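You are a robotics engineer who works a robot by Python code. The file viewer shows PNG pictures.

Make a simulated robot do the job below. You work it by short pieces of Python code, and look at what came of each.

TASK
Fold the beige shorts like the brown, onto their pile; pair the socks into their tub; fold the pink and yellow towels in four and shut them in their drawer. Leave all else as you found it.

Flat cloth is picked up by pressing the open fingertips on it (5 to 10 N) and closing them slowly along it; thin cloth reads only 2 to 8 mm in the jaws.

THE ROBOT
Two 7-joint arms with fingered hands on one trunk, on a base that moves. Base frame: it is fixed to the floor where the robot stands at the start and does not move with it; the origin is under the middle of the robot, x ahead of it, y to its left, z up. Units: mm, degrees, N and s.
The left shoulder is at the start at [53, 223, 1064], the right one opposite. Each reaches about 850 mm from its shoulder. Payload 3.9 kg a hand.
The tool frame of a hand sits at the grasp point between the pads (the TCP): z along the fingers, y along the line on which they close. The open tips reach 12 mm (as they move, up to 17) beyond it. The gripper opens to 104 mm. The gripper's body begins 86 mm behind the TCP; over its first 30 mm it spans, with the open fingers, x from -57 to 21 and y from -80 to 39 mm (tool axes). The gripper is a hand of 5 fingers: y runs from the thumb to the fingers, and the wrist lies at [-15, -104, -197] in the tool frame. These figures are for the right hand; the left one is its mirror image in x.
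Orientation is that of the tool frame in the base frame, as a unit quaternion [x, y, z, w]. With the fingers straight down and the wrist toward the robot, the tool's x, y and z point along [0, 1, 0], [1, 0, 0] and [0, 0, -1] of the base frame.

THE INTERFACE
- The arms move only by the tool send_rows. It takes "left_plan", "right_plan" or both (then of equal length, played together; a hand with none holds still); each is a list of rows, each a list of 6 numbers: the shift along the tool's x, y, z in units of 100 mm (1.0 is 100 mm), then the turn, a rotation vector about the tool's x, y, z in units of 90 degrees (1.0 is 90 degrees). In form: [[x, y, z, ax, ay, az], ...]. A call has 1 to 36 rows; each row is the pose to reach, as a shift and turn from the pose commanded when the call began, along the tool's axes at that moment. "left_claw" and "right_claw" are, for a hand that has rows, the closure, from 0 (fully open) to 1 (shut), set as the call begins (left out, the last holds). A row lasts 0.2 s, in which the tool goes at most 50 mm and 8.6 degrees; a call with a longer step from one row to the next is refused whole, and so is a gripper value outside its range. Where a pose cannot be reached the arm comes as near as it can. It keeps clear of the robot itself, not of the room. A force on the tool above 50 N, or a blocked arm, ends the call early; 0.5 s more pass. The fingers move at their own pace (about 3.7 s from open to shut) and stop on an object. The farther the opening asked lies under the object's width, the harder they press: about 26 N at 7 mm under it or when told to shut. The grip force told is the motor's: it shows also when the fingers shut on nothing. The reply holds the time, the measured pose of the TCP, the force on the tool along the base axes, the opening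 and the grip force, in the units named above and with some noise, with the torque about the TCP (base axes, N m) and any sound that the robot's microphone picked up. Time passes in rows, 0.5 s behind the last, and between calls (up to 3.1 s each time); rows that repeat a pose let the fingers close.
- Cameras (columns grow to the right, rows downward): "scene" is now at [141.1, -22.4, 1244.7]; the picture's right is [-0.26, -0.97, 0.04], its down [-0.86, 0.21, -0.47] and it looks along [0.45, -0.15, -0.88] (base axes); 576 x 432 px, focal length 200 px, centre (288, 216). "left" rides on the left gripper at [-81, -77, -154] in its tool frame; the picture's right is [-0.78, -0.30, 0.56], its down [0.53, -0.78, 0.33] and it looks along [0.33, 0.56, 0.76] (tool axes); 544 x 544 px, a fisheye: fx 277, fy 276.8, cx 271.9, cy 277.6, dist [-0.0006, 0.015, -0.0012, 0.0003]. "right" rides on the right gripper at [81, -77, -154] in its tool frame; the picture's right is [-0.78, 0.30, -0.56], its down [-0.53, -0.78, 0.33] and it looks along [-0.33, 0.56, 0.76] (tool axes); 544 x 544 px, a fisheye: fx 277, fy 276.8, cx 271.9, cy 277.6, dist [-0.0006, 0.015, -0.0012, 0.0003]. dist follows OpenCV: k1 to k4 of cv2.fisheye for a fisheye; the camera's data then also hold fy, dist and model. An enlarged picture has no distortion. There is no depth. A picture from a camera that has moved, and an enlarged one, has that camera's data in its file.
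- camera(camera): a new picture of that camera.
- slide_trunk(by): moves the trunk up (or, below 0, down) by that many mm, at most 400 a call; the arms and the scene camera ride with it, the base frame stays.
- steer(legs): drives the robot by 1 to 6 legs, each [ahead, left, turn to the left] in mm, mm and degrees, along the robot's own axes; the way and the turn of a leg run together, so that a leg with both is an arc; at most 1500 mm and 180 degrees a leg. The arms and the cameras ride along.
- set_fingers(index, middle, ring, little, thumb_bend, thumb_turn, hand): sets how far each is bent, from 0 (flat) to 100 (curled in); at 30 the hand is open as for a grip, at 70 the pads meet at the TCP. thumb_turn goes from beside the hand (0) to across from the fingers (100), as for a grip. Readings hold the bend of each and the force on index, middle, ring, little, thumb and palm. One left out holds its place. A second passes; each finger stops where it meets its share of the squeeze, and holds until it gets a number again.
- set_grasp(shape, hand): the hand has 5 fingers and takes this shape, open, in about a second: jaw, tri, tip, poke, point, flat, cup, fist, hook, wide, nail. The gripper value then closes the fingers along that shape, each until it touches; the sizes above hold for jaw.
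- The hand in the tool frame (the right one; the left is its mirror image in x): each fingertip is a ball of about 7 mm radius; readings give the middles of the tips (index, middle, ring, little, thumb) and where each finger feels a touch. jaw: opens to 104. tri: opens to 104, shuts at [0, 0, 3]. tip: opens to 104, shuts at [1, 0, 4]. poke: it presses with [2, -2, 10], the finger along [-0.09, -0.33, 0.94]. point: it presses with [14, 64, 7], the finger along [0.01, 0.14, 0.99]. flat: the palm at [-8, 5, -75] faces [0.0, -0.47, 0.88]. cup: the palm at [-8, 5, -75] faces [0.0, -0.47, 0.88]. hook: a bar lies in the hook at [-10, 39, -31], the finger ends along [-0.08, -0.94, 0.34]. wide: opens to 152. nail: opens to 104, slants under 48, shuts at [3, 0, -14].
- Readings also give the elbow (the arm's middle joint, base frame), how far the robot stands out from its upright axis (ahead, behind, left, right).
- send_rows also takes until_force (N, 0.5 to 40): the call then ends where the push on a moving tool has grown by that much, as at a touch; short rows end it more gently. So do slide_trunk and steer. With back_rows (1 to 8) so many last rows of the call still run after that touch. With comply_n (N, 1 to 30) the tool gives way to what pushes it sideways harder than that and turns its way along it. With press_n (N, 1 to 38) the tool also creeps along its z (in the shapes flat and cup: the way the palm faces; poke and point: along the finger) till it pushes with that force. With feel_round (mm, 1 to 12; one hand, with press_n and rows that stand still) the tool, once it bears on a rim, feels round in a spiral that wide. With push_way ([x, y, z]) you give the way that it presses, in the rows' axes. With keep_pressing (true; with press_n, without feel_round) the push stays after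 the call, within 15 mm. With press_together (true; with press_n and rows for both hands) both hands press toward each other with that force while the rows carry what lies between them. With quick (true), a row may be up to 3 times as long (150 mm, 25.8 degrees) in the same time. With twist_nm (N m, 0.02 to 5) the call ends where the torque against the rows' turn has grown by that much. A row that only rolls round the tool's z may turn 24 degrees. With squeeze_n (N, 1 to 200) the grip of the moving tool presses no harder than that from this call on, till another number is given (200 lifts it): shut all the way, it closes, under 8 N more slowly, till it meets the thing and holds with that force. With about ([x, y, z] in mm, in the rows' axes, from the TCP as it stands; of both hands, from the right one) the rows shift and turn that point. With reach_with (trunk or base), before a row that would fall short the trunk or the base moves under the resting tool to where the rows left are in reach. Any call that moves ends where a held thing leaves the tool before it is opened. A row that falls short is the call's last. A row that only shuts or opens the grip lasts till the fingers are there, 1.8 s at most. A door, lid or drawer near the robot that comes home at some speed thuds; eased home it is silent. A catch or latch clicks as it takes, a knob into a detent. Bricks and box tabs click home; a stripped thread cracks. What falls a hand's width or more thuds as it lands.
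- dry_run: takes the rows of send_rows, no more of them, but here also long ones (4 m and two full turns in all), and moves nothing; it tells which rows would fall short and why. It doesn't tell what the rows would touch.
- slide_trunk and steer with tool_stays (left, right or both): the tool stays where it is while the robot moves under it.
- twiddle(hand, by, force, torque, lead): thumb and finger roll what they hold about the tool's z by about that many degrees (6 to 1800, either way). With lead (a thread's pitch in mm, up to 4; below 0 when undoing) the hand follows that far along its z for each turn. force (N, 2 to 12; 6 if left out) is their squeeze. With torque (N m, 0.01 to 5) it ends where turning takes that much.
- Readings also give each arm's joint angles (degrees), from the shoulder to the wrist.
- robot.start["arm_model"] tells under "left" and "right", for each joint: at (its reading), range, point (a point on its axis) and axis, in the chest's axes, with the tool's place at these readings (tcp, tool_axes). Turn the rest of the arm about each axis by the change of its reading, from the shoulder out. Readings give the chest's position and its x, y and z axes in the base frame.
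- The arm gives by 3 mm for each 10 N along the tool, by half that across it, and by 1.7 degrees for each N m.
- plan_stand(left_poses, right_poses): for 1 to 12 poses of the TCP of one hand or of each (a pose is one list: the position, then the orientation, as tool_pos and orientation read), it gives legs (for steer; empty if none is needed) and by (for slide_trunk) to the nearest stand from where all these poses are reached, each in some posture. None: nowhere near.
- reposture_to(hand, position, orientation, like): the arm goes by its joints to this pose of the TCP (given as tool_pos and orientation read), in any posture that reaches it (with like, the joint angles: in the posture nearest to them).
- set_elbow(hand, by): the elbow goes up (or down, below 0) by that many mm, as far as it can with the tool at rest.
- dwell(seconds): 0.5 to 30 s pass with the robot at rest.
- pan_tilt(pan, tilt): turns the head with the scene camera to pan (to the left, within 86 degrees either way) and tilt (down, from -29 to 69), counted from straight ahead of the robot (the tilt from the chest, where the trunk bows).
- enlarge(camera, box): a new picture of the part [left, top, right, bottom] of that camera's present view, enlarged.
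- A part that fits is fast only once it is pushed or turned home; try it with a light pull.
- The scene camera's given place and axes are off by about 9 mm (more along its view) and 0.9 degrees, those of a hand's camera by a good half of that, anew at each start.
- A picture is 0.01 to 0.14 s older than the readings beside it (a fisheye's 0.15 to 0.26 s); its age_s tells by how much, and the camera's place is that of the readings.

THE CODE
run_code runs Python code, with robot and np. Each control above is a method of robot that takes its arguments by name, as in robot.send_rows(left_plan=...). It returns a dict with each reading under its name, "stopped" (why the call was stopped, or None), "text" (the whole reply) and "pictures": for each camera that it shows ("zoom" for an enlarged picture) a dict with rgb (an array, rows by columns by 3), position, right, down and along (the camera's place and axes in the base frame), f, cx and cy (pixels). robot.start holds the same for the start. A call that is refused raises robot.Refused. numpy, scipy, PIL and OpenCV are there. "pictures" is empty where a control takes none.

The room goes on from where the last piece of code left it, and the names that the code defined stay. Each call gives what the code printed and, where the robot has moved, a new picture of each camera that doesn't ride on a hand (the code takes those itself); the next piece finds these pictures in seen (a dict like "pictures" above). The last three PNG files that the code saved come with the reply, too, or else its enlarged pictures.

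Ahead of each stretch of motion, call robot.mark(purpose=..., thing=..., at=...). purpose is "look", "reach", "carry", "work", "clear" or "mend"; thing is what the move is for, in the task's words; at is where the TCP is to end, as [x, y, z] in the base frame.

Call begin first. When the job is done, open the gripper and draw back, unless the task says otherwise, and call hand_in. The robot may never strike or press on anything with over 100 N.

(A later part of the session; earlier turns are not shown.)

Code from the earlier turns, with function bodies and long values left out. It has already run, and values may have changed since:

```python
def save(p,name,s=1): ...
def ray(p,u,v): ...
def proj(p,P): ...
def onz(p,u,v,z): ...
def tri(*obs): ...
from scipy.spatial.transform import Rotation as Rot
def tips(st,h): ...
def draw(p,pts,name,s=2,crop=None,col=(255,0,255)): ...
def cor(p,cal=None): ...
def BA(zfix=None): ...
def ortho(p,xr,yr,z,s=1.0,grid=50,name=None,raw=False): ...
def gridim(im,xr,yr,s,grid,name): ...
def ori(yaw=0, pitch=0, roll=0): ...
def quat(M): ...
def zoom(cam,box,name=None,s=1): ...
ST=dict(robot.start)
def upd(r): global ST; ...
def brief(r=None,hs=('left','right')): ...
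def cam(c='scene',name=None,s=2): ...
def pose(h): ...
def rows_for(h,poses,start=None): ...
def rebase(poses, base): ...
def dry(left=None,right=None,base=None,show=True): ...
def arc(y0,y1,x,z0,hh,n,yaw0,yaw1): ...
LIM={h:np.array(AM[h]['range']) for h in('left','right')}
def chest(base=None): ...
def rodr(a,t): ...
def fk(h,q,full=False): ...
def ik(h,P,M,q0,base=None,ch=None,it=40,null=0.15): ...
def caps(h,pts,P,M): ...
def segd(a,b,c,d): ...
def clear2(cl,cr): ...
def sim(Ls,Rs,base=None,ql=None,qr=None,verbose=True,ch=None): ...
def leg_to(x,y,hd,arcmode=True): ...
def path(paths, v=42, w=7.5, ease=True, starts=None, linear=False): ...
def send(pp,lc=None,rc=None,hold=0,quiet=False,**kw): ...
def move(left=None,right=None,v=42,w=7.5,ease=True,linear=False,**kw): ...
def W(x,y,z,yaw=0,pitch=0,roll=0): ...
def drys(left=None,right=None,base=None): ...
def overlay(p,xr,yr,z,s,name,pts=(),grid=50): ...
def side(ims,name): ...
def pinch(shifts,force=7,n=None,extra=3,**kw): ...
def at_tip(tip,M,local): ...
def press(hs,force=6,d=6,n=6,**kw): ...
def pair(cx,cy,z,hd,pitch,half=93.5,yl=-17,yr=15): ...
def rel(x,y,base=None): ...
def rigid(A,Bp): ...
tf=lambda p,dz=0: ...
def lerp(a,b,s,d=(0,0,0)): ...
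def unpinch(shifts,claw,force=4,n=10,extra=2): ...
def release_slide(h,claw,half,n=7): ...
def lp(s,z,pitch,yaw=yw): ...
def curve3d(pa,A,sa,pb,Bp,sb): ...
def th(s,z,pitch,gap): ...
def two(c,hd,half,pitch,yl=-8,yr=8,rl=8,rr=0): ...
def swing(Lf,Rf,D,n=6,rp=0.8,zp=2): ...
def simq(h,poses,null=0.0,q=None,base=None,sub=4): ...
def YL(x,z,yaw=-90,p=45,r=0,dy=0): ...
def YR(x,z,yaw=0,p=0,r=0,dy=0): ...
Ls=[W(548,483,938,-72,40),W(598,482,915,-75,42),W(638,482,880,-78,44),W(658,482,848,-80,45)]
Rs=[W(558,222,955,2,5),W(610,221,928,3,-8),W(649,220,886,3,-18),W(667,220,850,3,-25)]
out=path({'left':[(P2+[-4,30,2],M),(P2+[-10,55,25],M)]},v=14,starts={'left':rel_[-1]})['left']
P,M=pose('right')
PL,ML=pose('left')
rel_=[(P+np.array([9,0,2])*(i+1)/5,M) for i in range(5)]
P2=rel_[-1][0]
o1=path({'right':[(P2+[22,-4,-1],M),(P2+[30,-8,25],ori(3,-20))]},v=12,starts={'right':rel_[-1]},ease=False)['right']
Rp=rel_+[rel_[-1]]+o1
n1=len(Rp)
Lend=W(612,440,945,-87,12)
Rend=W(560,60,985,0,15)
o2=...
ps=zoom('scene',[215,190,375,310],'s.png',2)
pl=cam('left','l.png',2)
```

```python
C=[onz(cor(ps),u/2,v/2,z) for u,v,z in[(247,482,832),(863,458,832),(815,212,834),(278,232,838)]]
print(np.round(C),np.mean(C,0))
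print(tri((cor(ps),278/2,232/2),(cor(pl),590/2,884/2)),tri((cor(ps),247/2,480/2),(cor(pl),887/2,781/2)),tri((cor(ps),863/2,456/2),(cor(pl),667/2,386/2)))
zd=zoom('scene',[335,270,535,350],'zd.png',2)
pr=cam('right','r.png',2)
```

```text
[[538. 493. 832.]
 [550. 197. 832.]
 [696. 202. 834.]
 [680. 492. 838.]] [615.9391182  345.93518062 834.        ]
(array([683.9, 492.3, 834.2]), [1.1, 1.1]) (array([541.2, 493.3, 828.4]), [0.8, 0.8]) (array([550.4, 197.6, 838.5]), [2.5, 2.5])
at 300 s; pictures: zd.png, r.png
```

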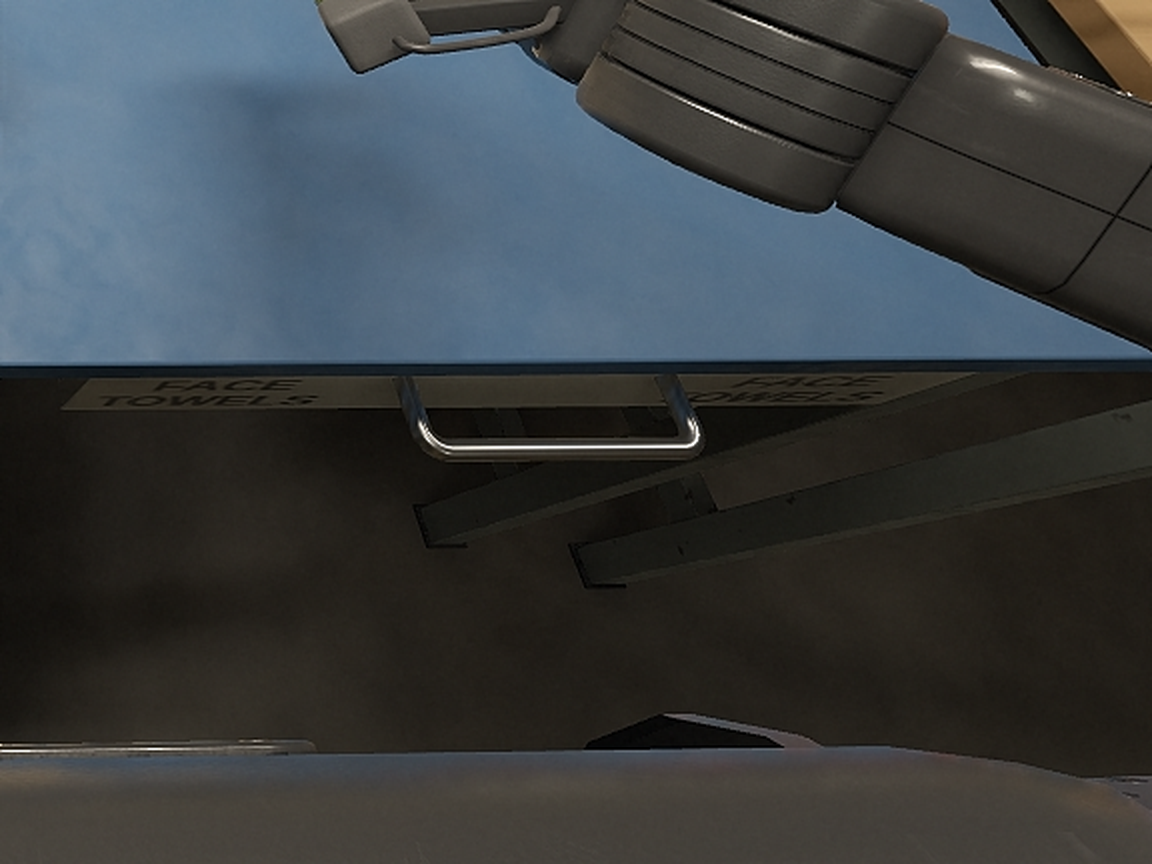

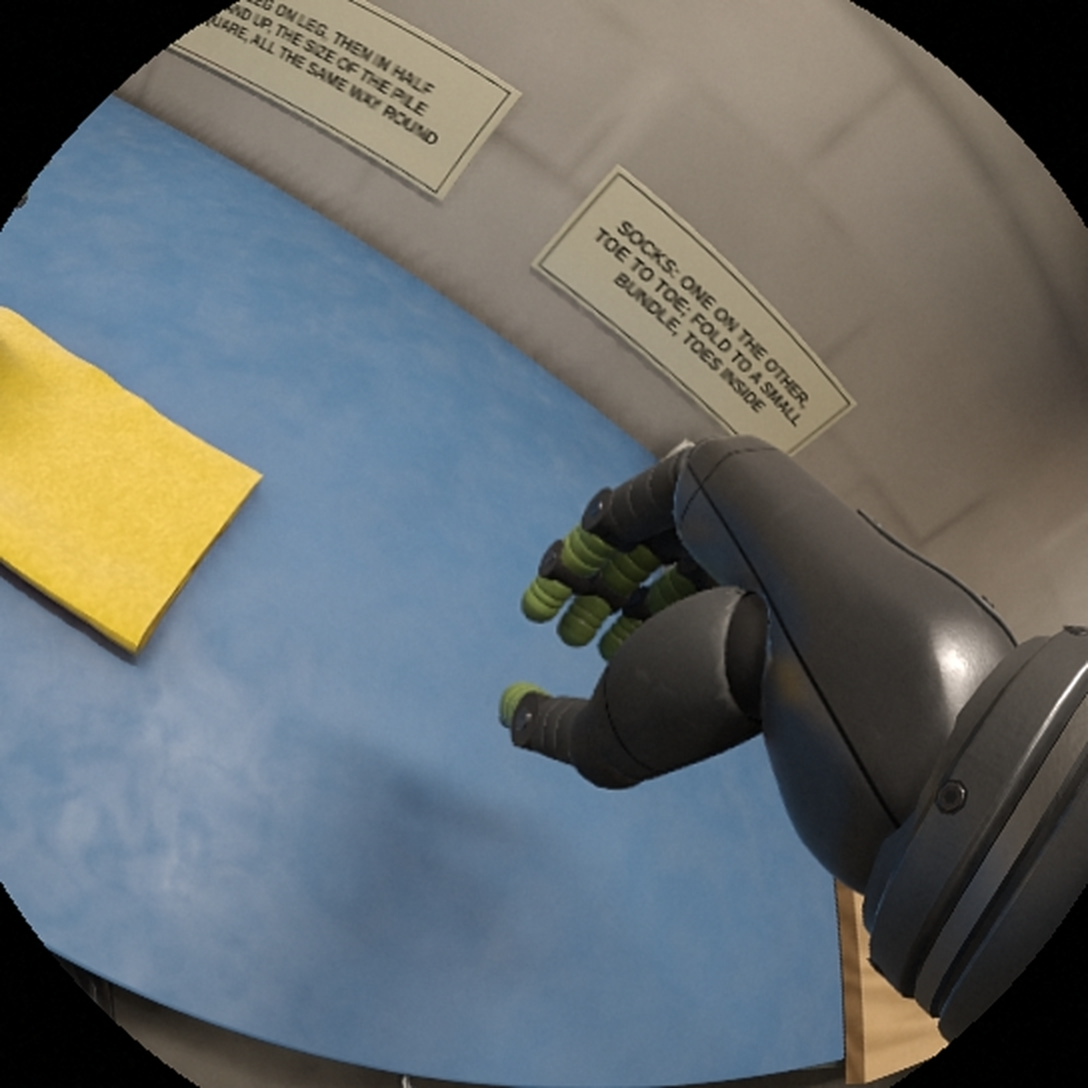

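```python
print(ST['left_fingertips'])
G=W(612,346,848,-87.3,1.5)
Ls=[W(612,362,890,-87.3,4),G]
print(sim(Ls,None))
robot.mark(purpose='reach',thing='middle of the yellow towel',at=[612,346,838])
r=move(left=Ls,v=30)
print(tips(ST,'left').round(1))
r=press(['left'],force=8,d=8,n=6)
print(tips(ST,'left').round(1))
```

```text
[[-5.6, 48.0, 4.2], [10.4, 48.9, 4.4], [28.4, 49.3, 0.4], [42.9, 49.2, -15.3], [0.1, -50.4, 3.3]]
0 l e0 q[52, 23, -66, 83, 82, -59, -43] el[421, 708, 1082]  clr 999
1 l e0 q[48, 17, -64, 76, 75, -60, -45] el[414, 676, 1058]  clr 999
(np.float64(0.0), np.float64(39.9), np.float64(999.0))
t 301.7 stopped None base [162.8, 371.5, 0.7] chest [135.2, 370.8, 1264.3]
  left [611.6, 346.5, 847.6] F [-0.5, 0.0, -0.1] gap 85.1 grip 0.0 ff [0.0, 0.0, 0.0, 0.0, 0.0, 0.0] q [60, 20, -84, 77, 89, -48, -43]
   ["left joints allow a turn about the tool's z of: [80.0, -190.0]"]
[[608.2 298.2 844.5]
 [624.2 298.  844.2]
 [642.2 298.6 848.2]
 [656.7 299.7 863.9]
 [609.4 396.8 843.2]]
t 303.2 stopped None base [162.8, 371.5, 0.7] chest [134.4, 371.0, 1264.3]
  left [612.0, 345.6, 836.1] F [-0.8, 1.2, 7.5] gap 81.2 grip 0.0 ff [0.0, 0.0, 0.0, 0.0, 0.1, 0.0] q [59, 20, -84, 75, 89, -47, -44]
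   ['left_mean force: [-0.85, 1.03, 8.31]', 'right_mean force: [-0.36, -0.03, 0.13]', "left joints allow a turn about the tool's z of: [70.0, -160.0]"]
[[607.9 296.7 833.5]
 [624.6 297.2 832.7]
 [642.6 297.7 836.7]
 [657.1 298.7 852.4]
 [609.8 395.9 831.8]]
at 303 s; pictures: scene
```

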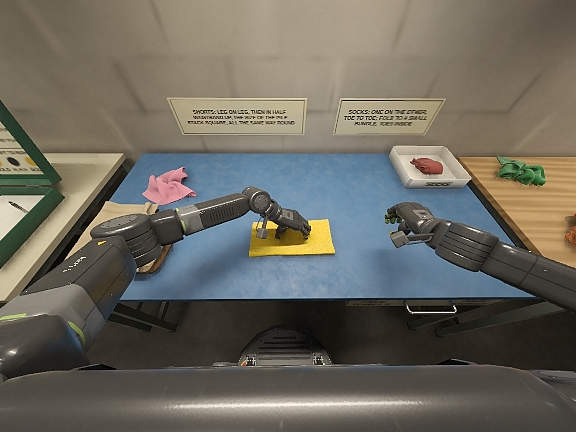

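```python
r=pinch({'left':[0,0,0]},force=8)
print(tips(ST,'left').round(1))
ps=zoom('scene',[215,190,375,310],'s.png',2)
pl=cam('left','l.png',2); pr=zoom('right',[0,130,180,350],'r.png',2)
```

```text
t 310.3 stopped None base [162.8, 371.5, 0.7] chest [134.0, 370.9, 1264.3]
  left [612.0, 345.1, 837.9] F [-1.9, 0.4, 7.9] gap 0.0 grip 25.9 ff [0.0, 0.0, 0.0, 0.0, 0.0, 0.0] q [59, 20, -84, 75, 89, -48, -44]
   ['left_mean force: [-1.51, 0.39, 8.28]', 'right_mean force: [-0.38, 0.03, 0.09]', "left joints allow a turn about the tool's z of: [70.0, -160.0]"]
[[606.3 343.5 833.9]
 [626.1 342.7 833.7]
 [640.5 346.1 838.7]
 [655.2 345.5 850. ]
 [612.1 365.1 833.2]]
at 310 s; pictures: scene, s.png, l.png, r.png
```

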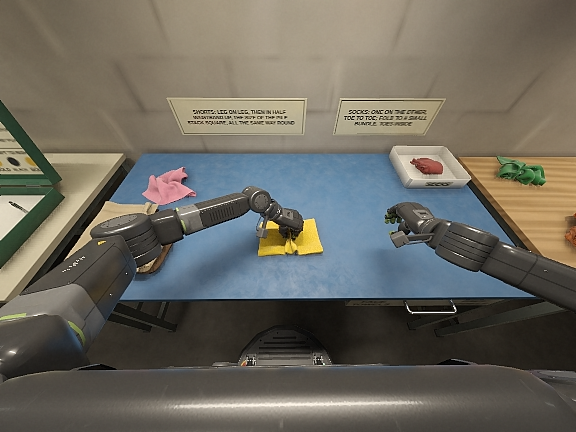

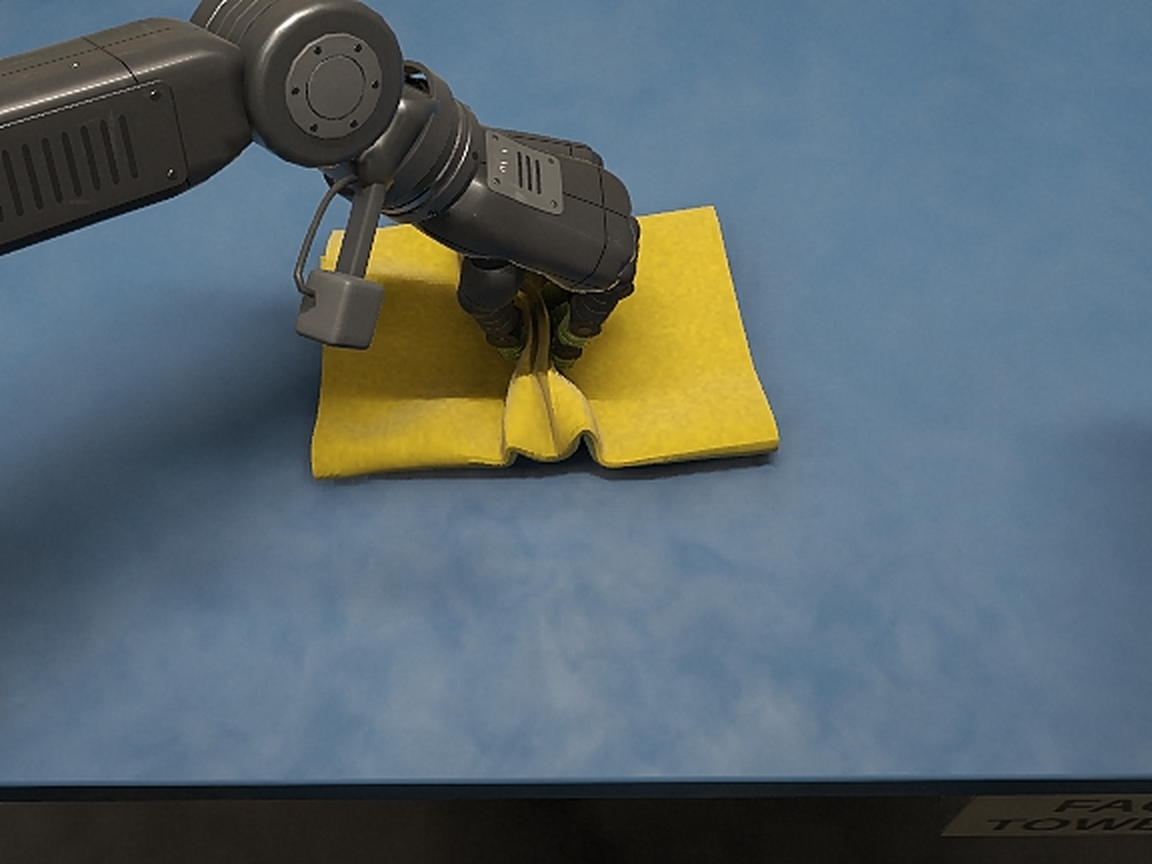

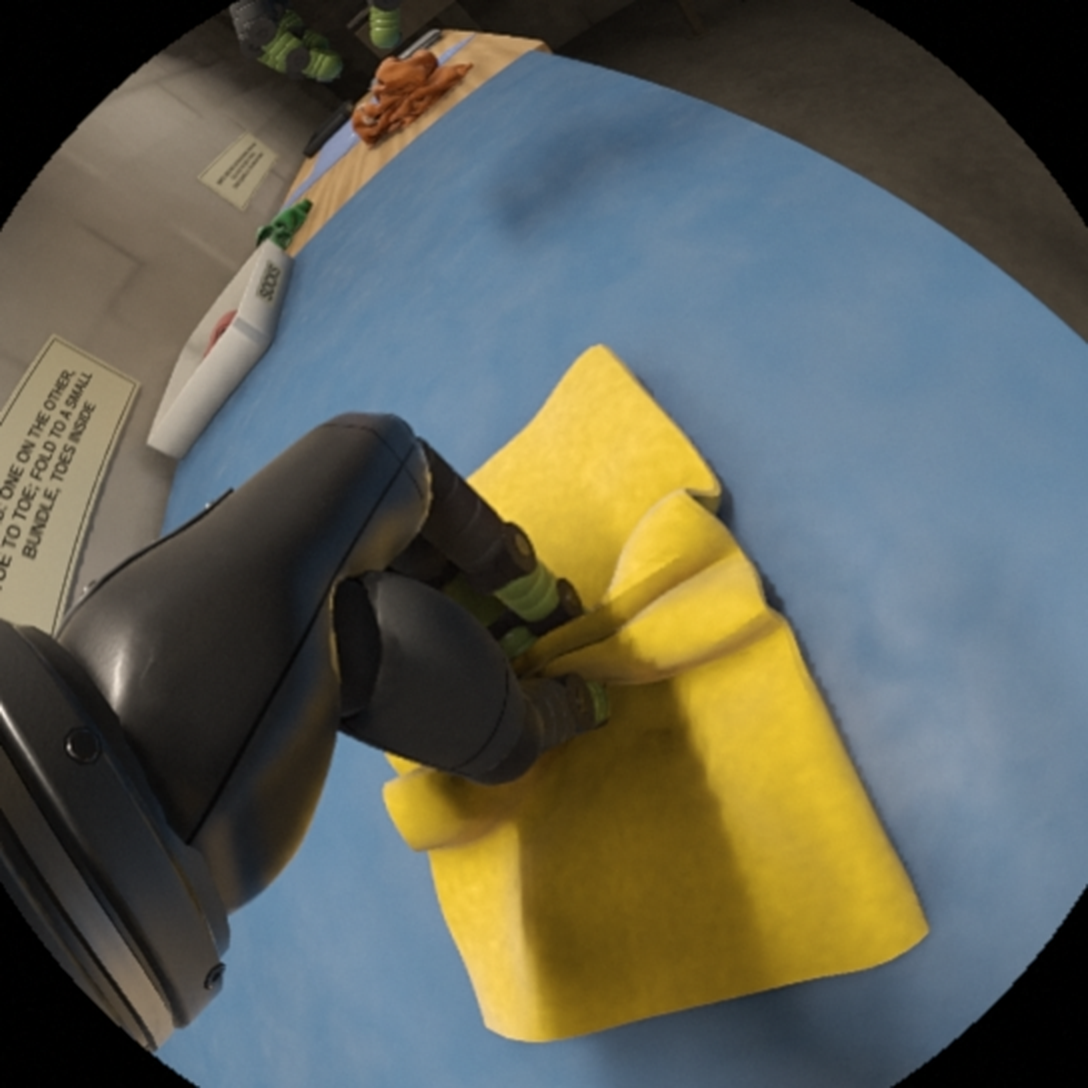

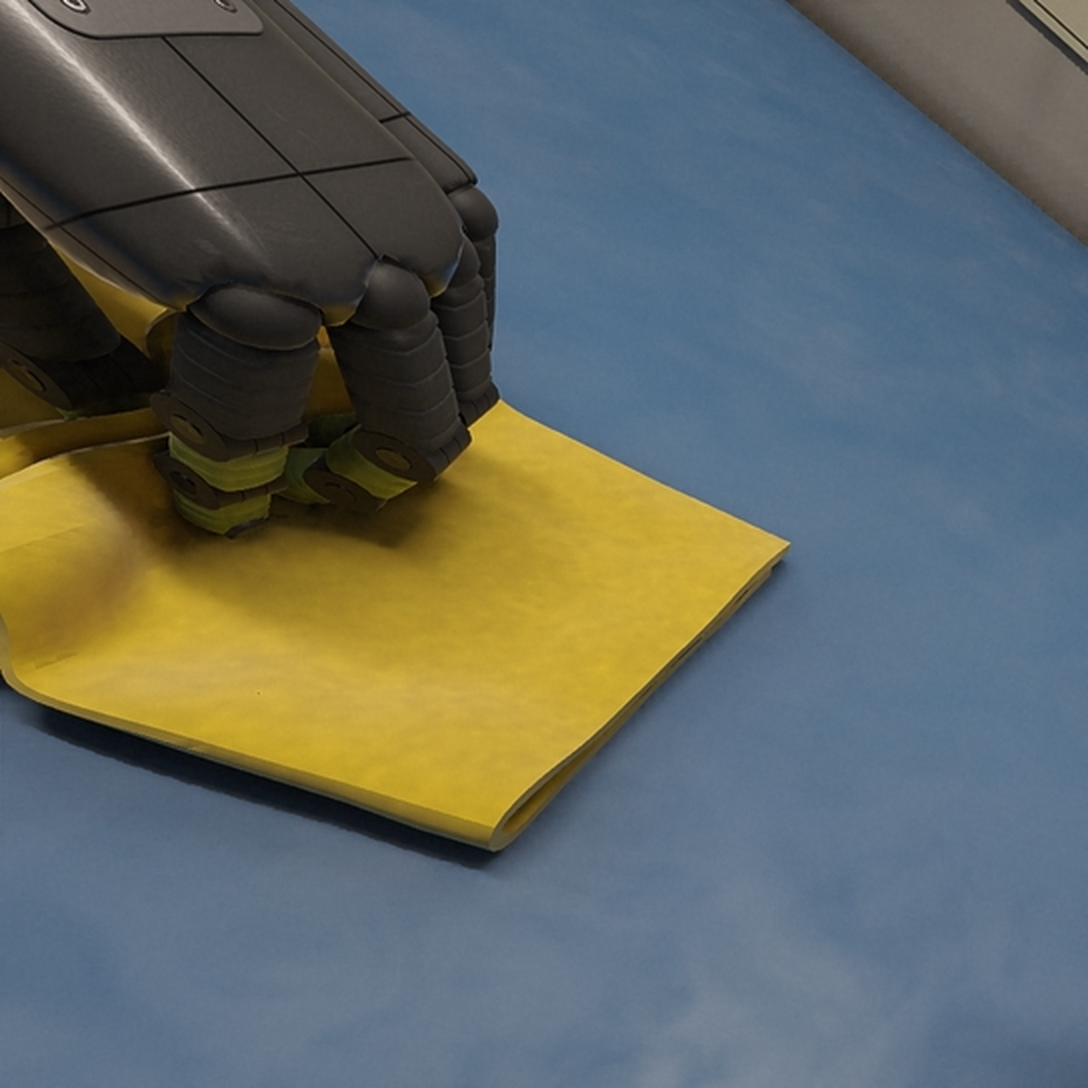

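```python
Ls=[W(605,352,880,-87,8),W(570,385,950,-87,30),W(550,400,985,-87,45)]
Rs=[W(555,75,985,20,25),W(550,130,985,60,45),W(550,190,975,88,58)]
print(sim(Ls,Rs)); drys(Ls,Rs)
for p in (45,60,75,90):
    print(p); sim([Ls[-1]],[W(552,305,950,90,p)],qr=[30,20,-30,80,100,-50,-50])
```

```text
0 l e0 q[49, 22, -64, 83, 82, -57, -46] el[408, 706, 1067] r e0 q[8, 91, -43, 130, -13, -23, 92] el[193, -178, 1261]  clr 235
1 l e0 q[31, 30, -41, 96, 97, -58, -60] el[333, 752, 1026] r e173 q[82, 82, -120, 108, -154, -38, 171] el[240, -172, 1245]  clr 210
2 l e0 q[19, 27, -24, 99, 106, -64, -69] el[283, 736, 990] r e241 q[97, 48, -146, 87, -133, -81, 171] el[406, -83, 1276]  clr 168
(np.float64(240.9), np.float64(1.0), np.float64(168.0))
every row is in reach
45
0 l e0 q[21, 30, -28, 99, 109, -61, -71] el[288, 751, 1000] r e0 q[16, 27, -19, 92, 110, -73, -78] el[277, 7, 987]  clr 53
60
0 l e0 q[21, 30, -28, 99, 109, -61, -71] el[288, 751, 1000] r e0 q[13, 19, -10, 82, 117, -82, -89] el[266, 50, 966]  clr 59
75
0 l e0 q[21, 30, -28, 99, 109, -61, -71] el[288, 751, 1000] r e0 q[13, 11, -4, 70, 123, -92, -96] el[269, 90, 956]  clr 64
90
0 l e0 q[21, 30, -28, 99, 109, -61, -71] el[288, 751, 1000] r e0 q[16, 4, 3, 56, 128, -104, -102] el[286, 128, 956]  clr 67
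at 310 s; pictures: scene
```

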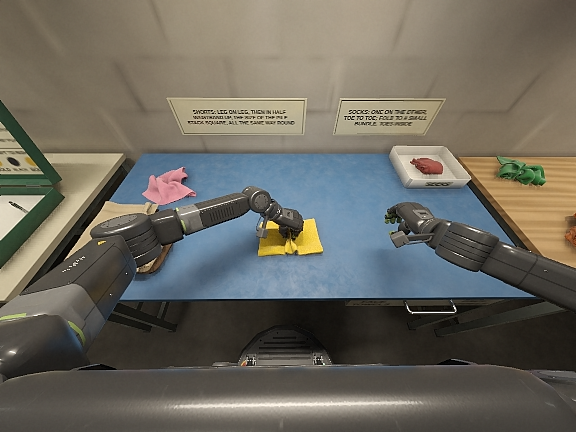

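```python
Rs=[W(590,110,985,22,5),W(590,160,980,62,15),W(565,185,975,84,40),W(550,190,975,88,58)]
Ls=[W(608,350,870,-87,6),W(590,368,915,-87,20),W(565,390,962,-87,36),W(550,400,985,-87,45)]
simq('right',Rs,0.0); print(); simq('right',Rs,0.08); print(sim(Ls,Rs,verbose=False)); drys(Ls,Rs)
```

```text
r 0 [29, 68, -38, 123, 52, -56, 28] [256, -149, 1154]
r 0 [33, 64, -42, 109, 97, -47, -39] [273, -139, 1143]
r 0 [22, 54, -31, 92, 134, -64, -87] [269, -108, 1084]
r 0 [17, 46, -26, 81, 146, -77, -99] [263, -79, 1046]

r 0 [30, 68, -39, 123, 52, -56, 28] [257, -150, 1158]
r 0 [33, 64, -41, 109, 97, -47, -39] [273, -139, 1143]
r 0 [17, 47, -19, 92, 124, -71, -81] [262, -85, 1052]
r 0 [12, 32, -4, 81, 127, -88, -88] [254, -21, 995]
(np.float64(0.0), np.float64(21.1), np.float64(152.0))
every row is in reach
at 310 s; pictures: scene
```

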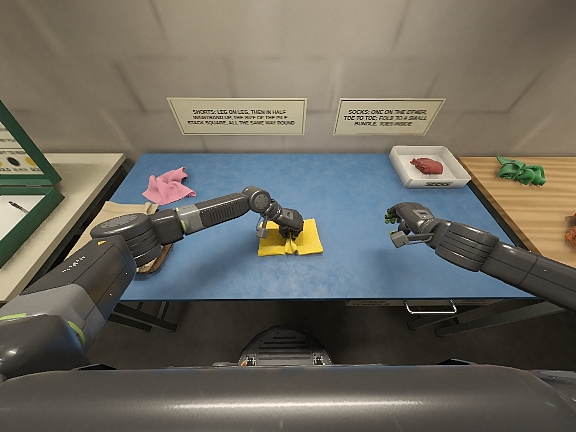

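```python
robot.mark(purpose='reach',thing='end of the halved yellow towel',at=Rs[-1][0].round().tolist())
r=move(left=Ls,right=Rs,v=30,w=7.5,rc=0.55)
ps=zoom('scene',[215,190,375,310],'s.png',2)
pl=cam('left','l.png',2); pr=cam('right','r.png',2)
```

```text
t 314.1 stopped None base [162.8, 371.5, 0.7] chest [135.0, 372.1, 1263.2]
  left [550.2, 402.0, 981.6] F [-0.8, 0.4, -0.8] gap 0.0 grip 25.7 ff [0.1, 0.0, 0.1, 0.0, 0.0, 0.1] q [33, 42, -50, 99, 130, -46, -82]
  right [550.7, 190.4, 975.0] F [0.1, 0.2, 0.9] gap 46.8 grip 0.0 ff [0.0, 0.0, 0.0, 0.0, 0.1, 0.0] q [16, 45, -24, 82, 144, -77, -98]
   ["left joints allow a turn about the tool's z of: [140.0, -40.0]", "right joints allow a turn about the tool's z of: [80.0, -100.0]"]
at 315 s; pictures: scene, s.png, l.png, r.png
```

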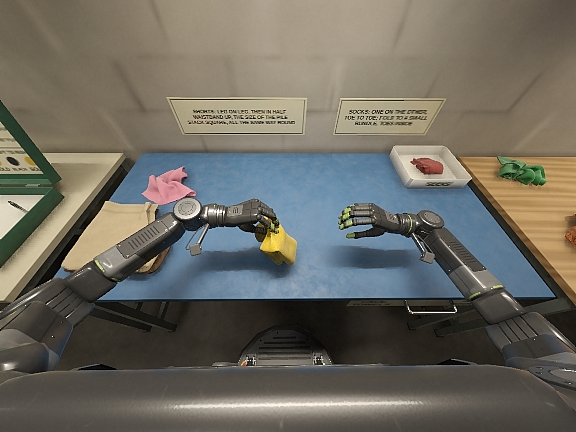

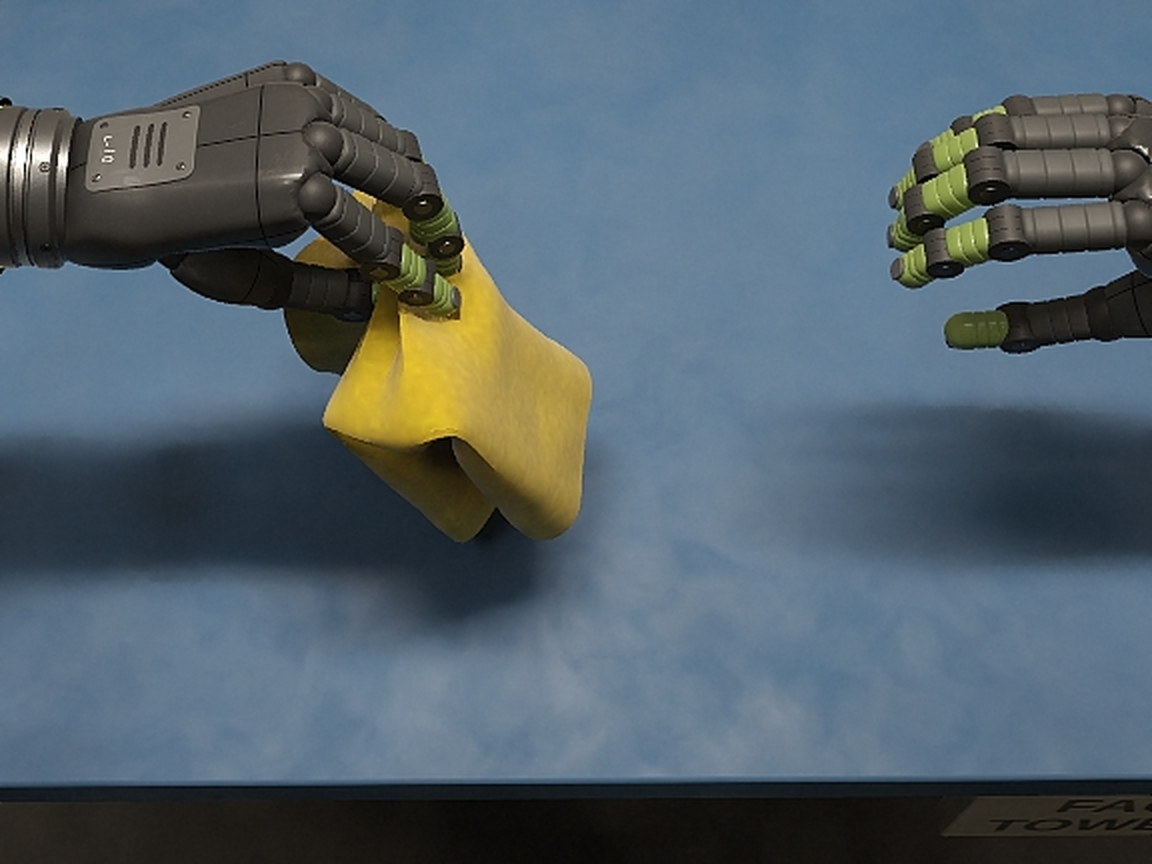

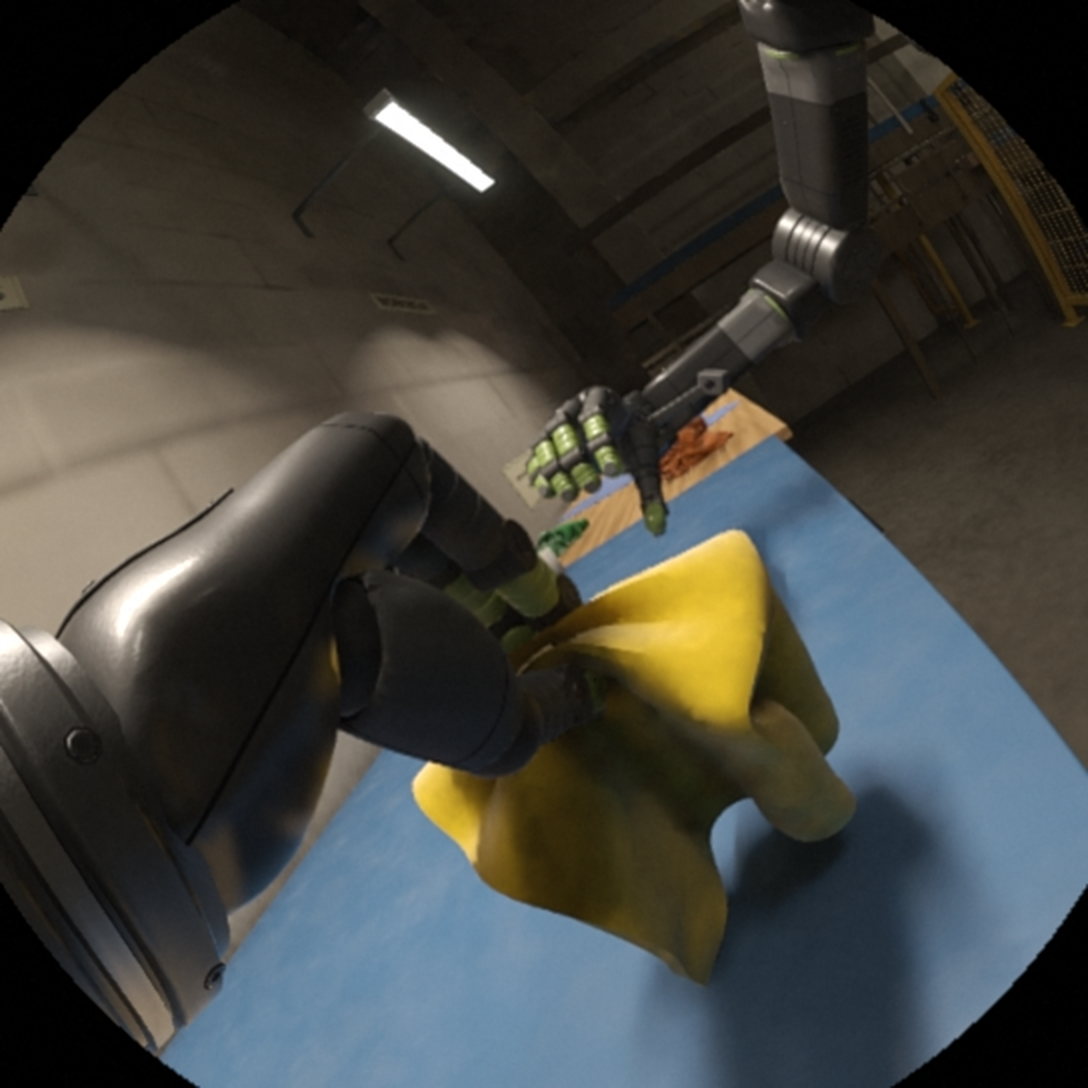

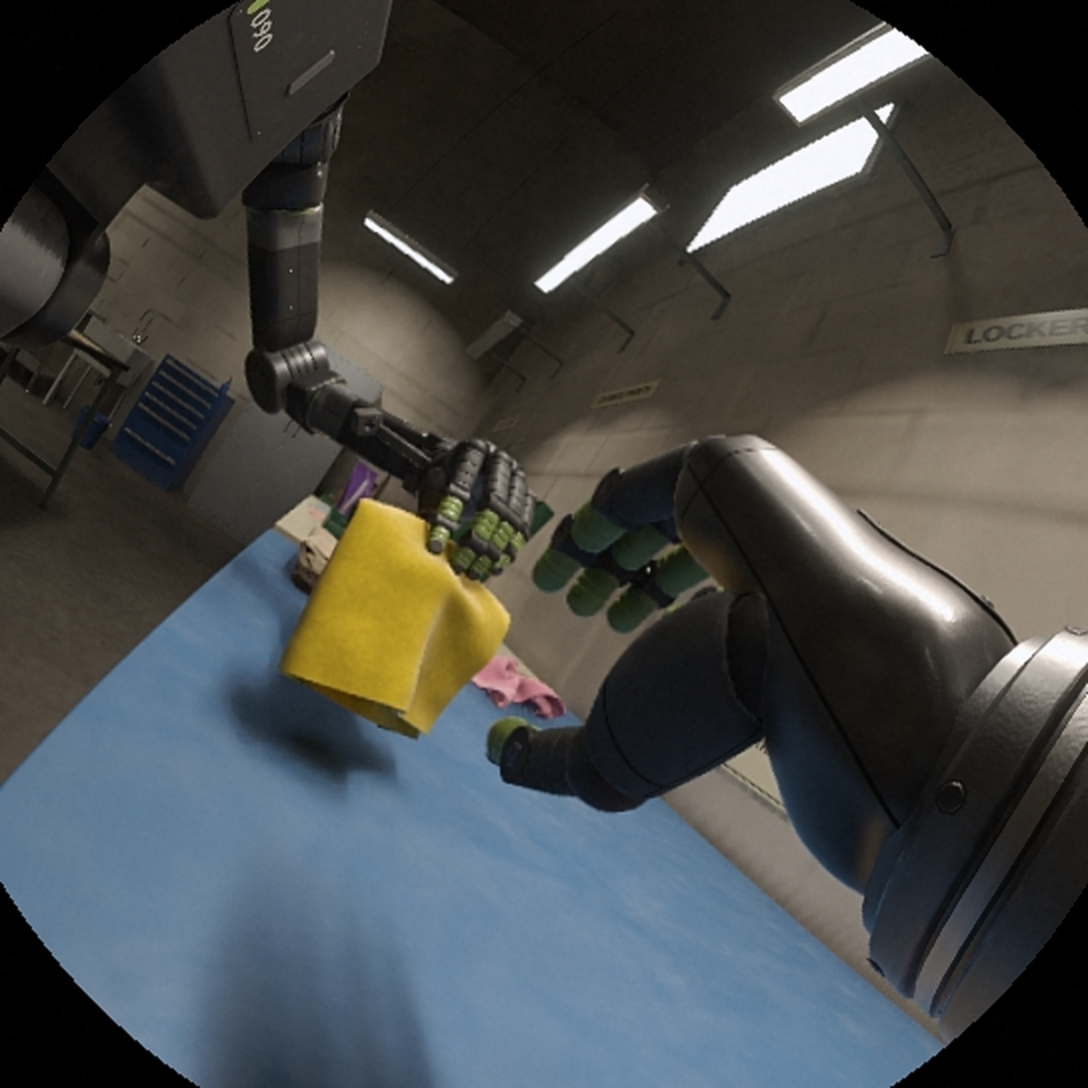

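```python
za=zoom('right',[125,230,275,390],'za.png',2)
zb=zoom('left',[195,255,445,505],'zb.png',2)
print(tri((cor(ps),327/2,427/2),(cor(pl),750/2,722/2)))
print(tri((cor(ps),452/2,436/2),(cor(pl),745/2,535/2),(cor(pr),365/2,500/2)))
```

```text
(array([502.6, 440. , 953.3]), [0.1, 0.1])
(array([484.6, 389.9, 979.8]), [0.5, 1.2, 1.2])
at 316 s; pictures: za.png, zb.png
```

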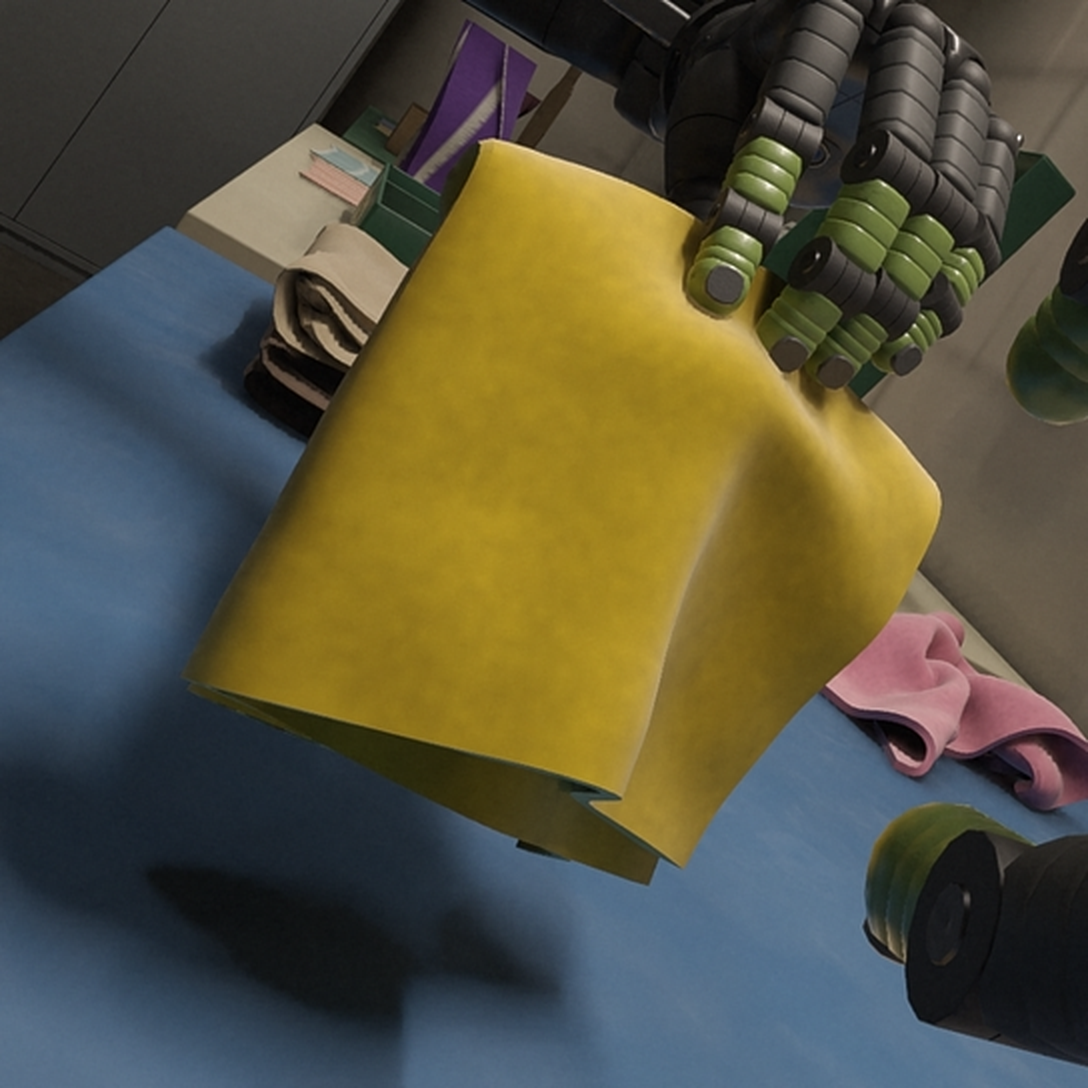

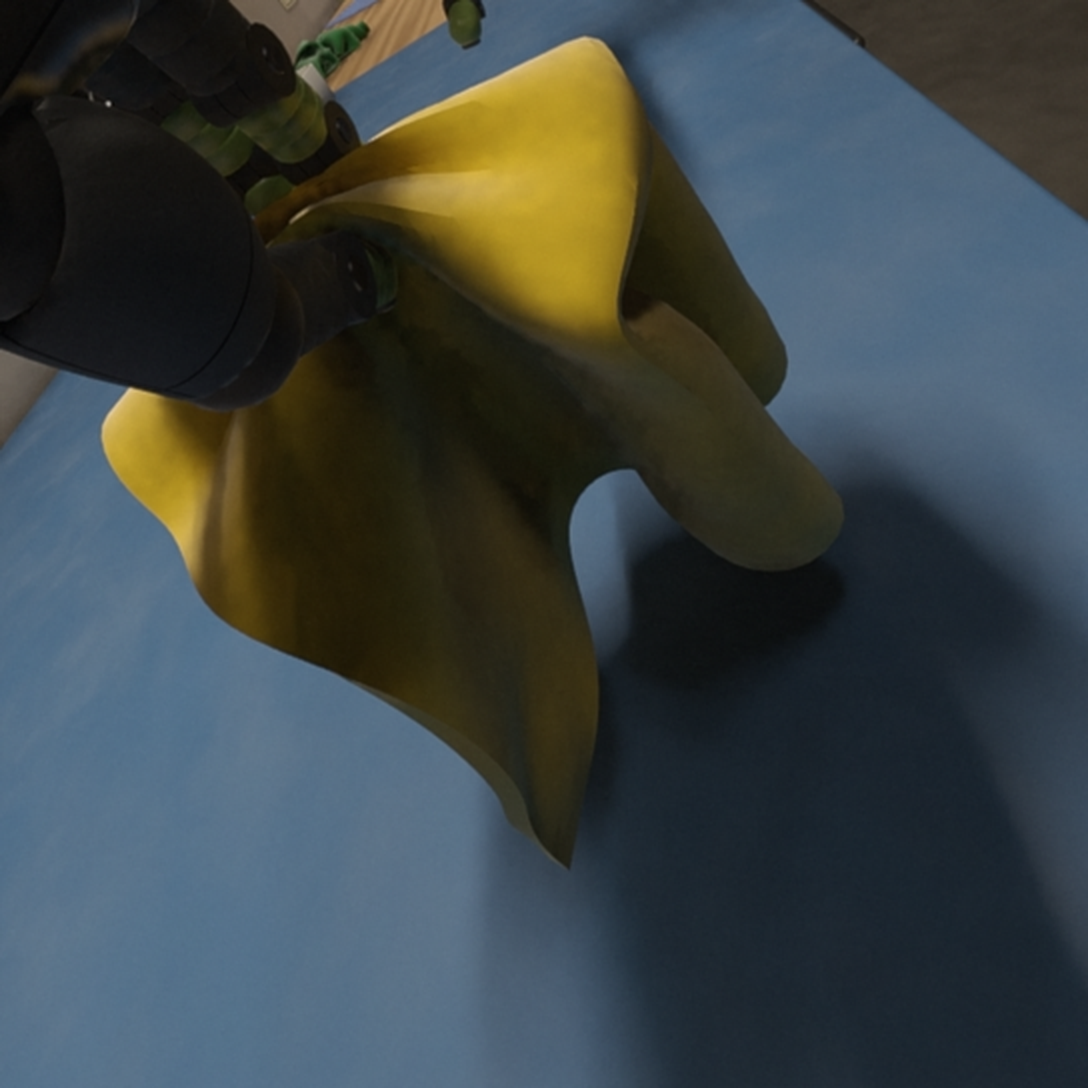

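```python
def pullposes(p=45,x0=368,x1=40,y=-105,z=750):
    M=ori(0,p,0); return [at_tip([x,y,z],M,[-10,39,-31]) for x in np.linspace(x0,x1,4)]
def layposes(y=0):
    return [W(600,y,960,0,45),W(520,y,880,0,45),W(420,y,846,0,45),W(330,y,760,0,32),W(270,y,740,0,30)]
for base in[(-130,90,-15),(-100,140,-30),(-60,200,-45),(-100,170,0),(-80,-60,0),(-120,-20,0)]:
    a=sim(None,pullposes(),base=base,qr=[0,20,-10,60,20,-40,10],verbose=False)
    b=sim(layposes(),None,base=base,ql=[40,10,-40,50,20,-40,10],verbose=False)
    print(base,a,b)
sim(None,pullposes(),base=(-100,140,-30),qr=[0,20,-10,60,20,-40,10]); sim(layposes(),None,base=(-100,140,-30),ql=[40,10,-40,50,20,-40,10])
print(LIM['right'].T)
```

```text
(-130, 90, -15) (np.float64(0.0), np.float64(18.8), np.float64(999.0)) (np.float64(0.0), np.float64(22.8), np.float64(999.0))
(-100, 140, -30) (np.float64(0.0), np.float64(21.9), np.float64(999.0)) (np.float64(0.0), np.float64(22.2), np.float64(999.0))
(-60, 200, -45) (np.float64(0.0), np.float64(11.6), np.float64(999.0)) (np.float64(0.0), np.float64(17.2), np.float64(999.0))
(-100, 170, 0) (np.float64(0.0), np.float64(21.2), np.float64(999.0)) (np.float64(164.5), np.float64(1.0), np.float64(999.0))
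(-80, -60, 0) (np.float64(0.0), np.float64(4.6), np.float64(999.0)) (np.float64(0.0), np.float64(27.9), np.float64(999.0))
(-120, -20, 0) (np.float64(0.0), np.float64(6.3), np.float64(999.0)) (np.float64(0.0), np.float64(20.7), np.float64(999.0))
0 r e0 q[20, -1, -41, 36, 15, 29, 0] el[-83, -104, 962]  clr 999
1 r e0 q[2, 13, -41, 64, 23, 24, -8] el[-207, -122, 942]  clr 999
2 r e0 q[-11, 24, -42, 77, 30, 29, -14] el[-299, -140, 962]  clr 999
3 r e0 q[-20, 35, -47, 82, 37, 42, -19] el[-363, -167, 1000]  clr 999
0 l e0 q[34, 8, -31, 71, -53, -58, 76] el[211, 261, 1004]  clr 999
1 l e0 q[24, 8, -38, 73, -62, -63, 88] el[165, 282, 972]  clr 999
2 l e0 q[13, 5, -43, 81, -70, -71, 91] el[106, 299, 948]  clr 999
3 l e0 q[6, 1, -46, 78, -66, -73, 93] el[59, 300, 939]  clr 999
4 l e0 q[1, -1, -49, 78, -69, -76, 96] el[27, 303, 936]  clr 999
[[ -66.  -23. -147.    2. -164. -115. -172.]
 [ 170.  147.  147.  144.  164.  115.  172.]]
at 316 s; pictures: none, as the robot has not moved
```

```python
def virt(poses,base):
    bx,by,bh=ST['robot x, y, heading']; Q=Rot.from_euler('z',bh-base[2],degrees=True).as_matrix()
    return [(Q@(P-[base[0],base[1],0])+[bx,by,0],Q@M) for P,M in poses]
def ps_(poses): return [list(map(float,P))+list(map(float,quat(M))) for P,M in poses]
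for base in[(-130,90,-15),(-100,140,-30),(-60,200,-45),(-60,140,-25)]:
    r=robot.plan_stand(left_poses=ps_(virt(layposes(),base)),right_poses=ps_(virt(pullposes(),base)))
    print(base,r['text'][:300])
```

```text
(-130, 90, -15) legs: []
by: -200.0
(-100, 140, -30) legs: []
by: -200.0
(-60, 200, -45) legs: []
by: -200.0
(-60, 140, -25) legs: []
by: -100.0
at 316 s; pictures: scene
```

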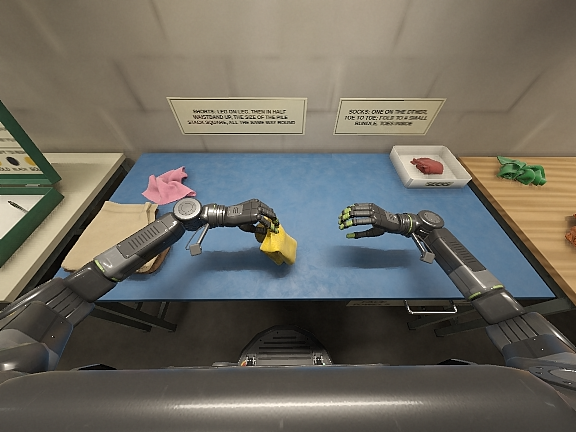

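```python
base=(-70,140,-25)
for p in pullposes():
    print('R',p[0].round(),robot.plan_stand(right_poses=ps_(virt([p],base)))['text'].replace('\n',' '))
for p in layposes():
    print('L',p[0].round(),robot.plan_stand(left_poses=ps_(virt([p],base)))['text'].replace('\n',' '))
drys(None,pullposes(),base)
drys(layposes(),None,base)
```

```text
R [362. -95. 701.] legs: [] by: -100.0
R [253. -95. 701.] legs: [] by: -100.0
R [144. -95. 701.] legs: [] by: 0.0
R [ 34. -95. 701.] legs: [] by: 0.0
L [600.   0. 960.] legs: [] by: -100.0
L [520.   0. 880.] legs: [] by: -100.0
L [420.   0. 846.] legs: [] by: 0.0
L [330.   0. 760.] legs: [] by: -100.0
L [270.   0. 740.] legs: [] by: -100.0
every row is in reach
every row is in reach
at 316 s; pictures: scene
```

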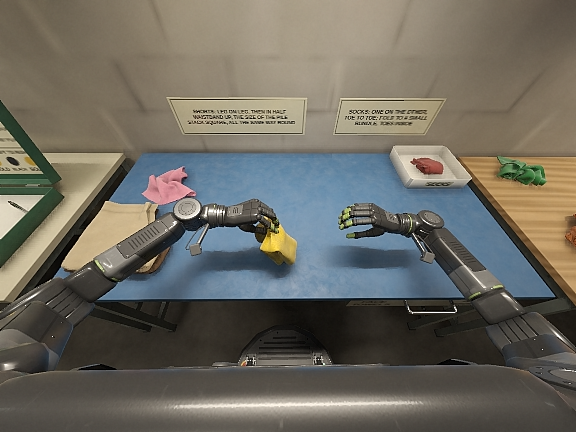

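```python
robot.mark(purpose='reach',thing='handle of the face towel drawer',at=[201,-192,975])
r=upd(robot.steer(legs=[leg_to(-70,140,-25)])); brief(r,['left','right'])
zd2=zoom('scene',[180,200,460,360],'zd2.png',2)
pr=cam('right','r.png',2); pl=cam('left','l.png',2)
```

```text
t 318.7 stopped None base [-67.9, 141.6, -25.1] chest [-97.6, 153.2, 1263.2]
  left [289.4, 0.3, 981.8] F [-0.6, 0.7, -0.6] gap 0.0 grip 25.9 ff [0.1, 0.0, 0.0, 0.0, 0.0, 0.0] q [33, 42, -51, 100, 129, -46, -81]
  right [198.5, -190.6, 975.3] F [0.2, 0.4, 0.9] gap 46.8 grip 0.0 ff [0.1, 0.0, 0.0, 0.0, 0.0, 0.0] q [16, 45, -24, 82, 144, -78, -98]
at 319 s; pictures: scene, zd2.png, r.png, l.png
```

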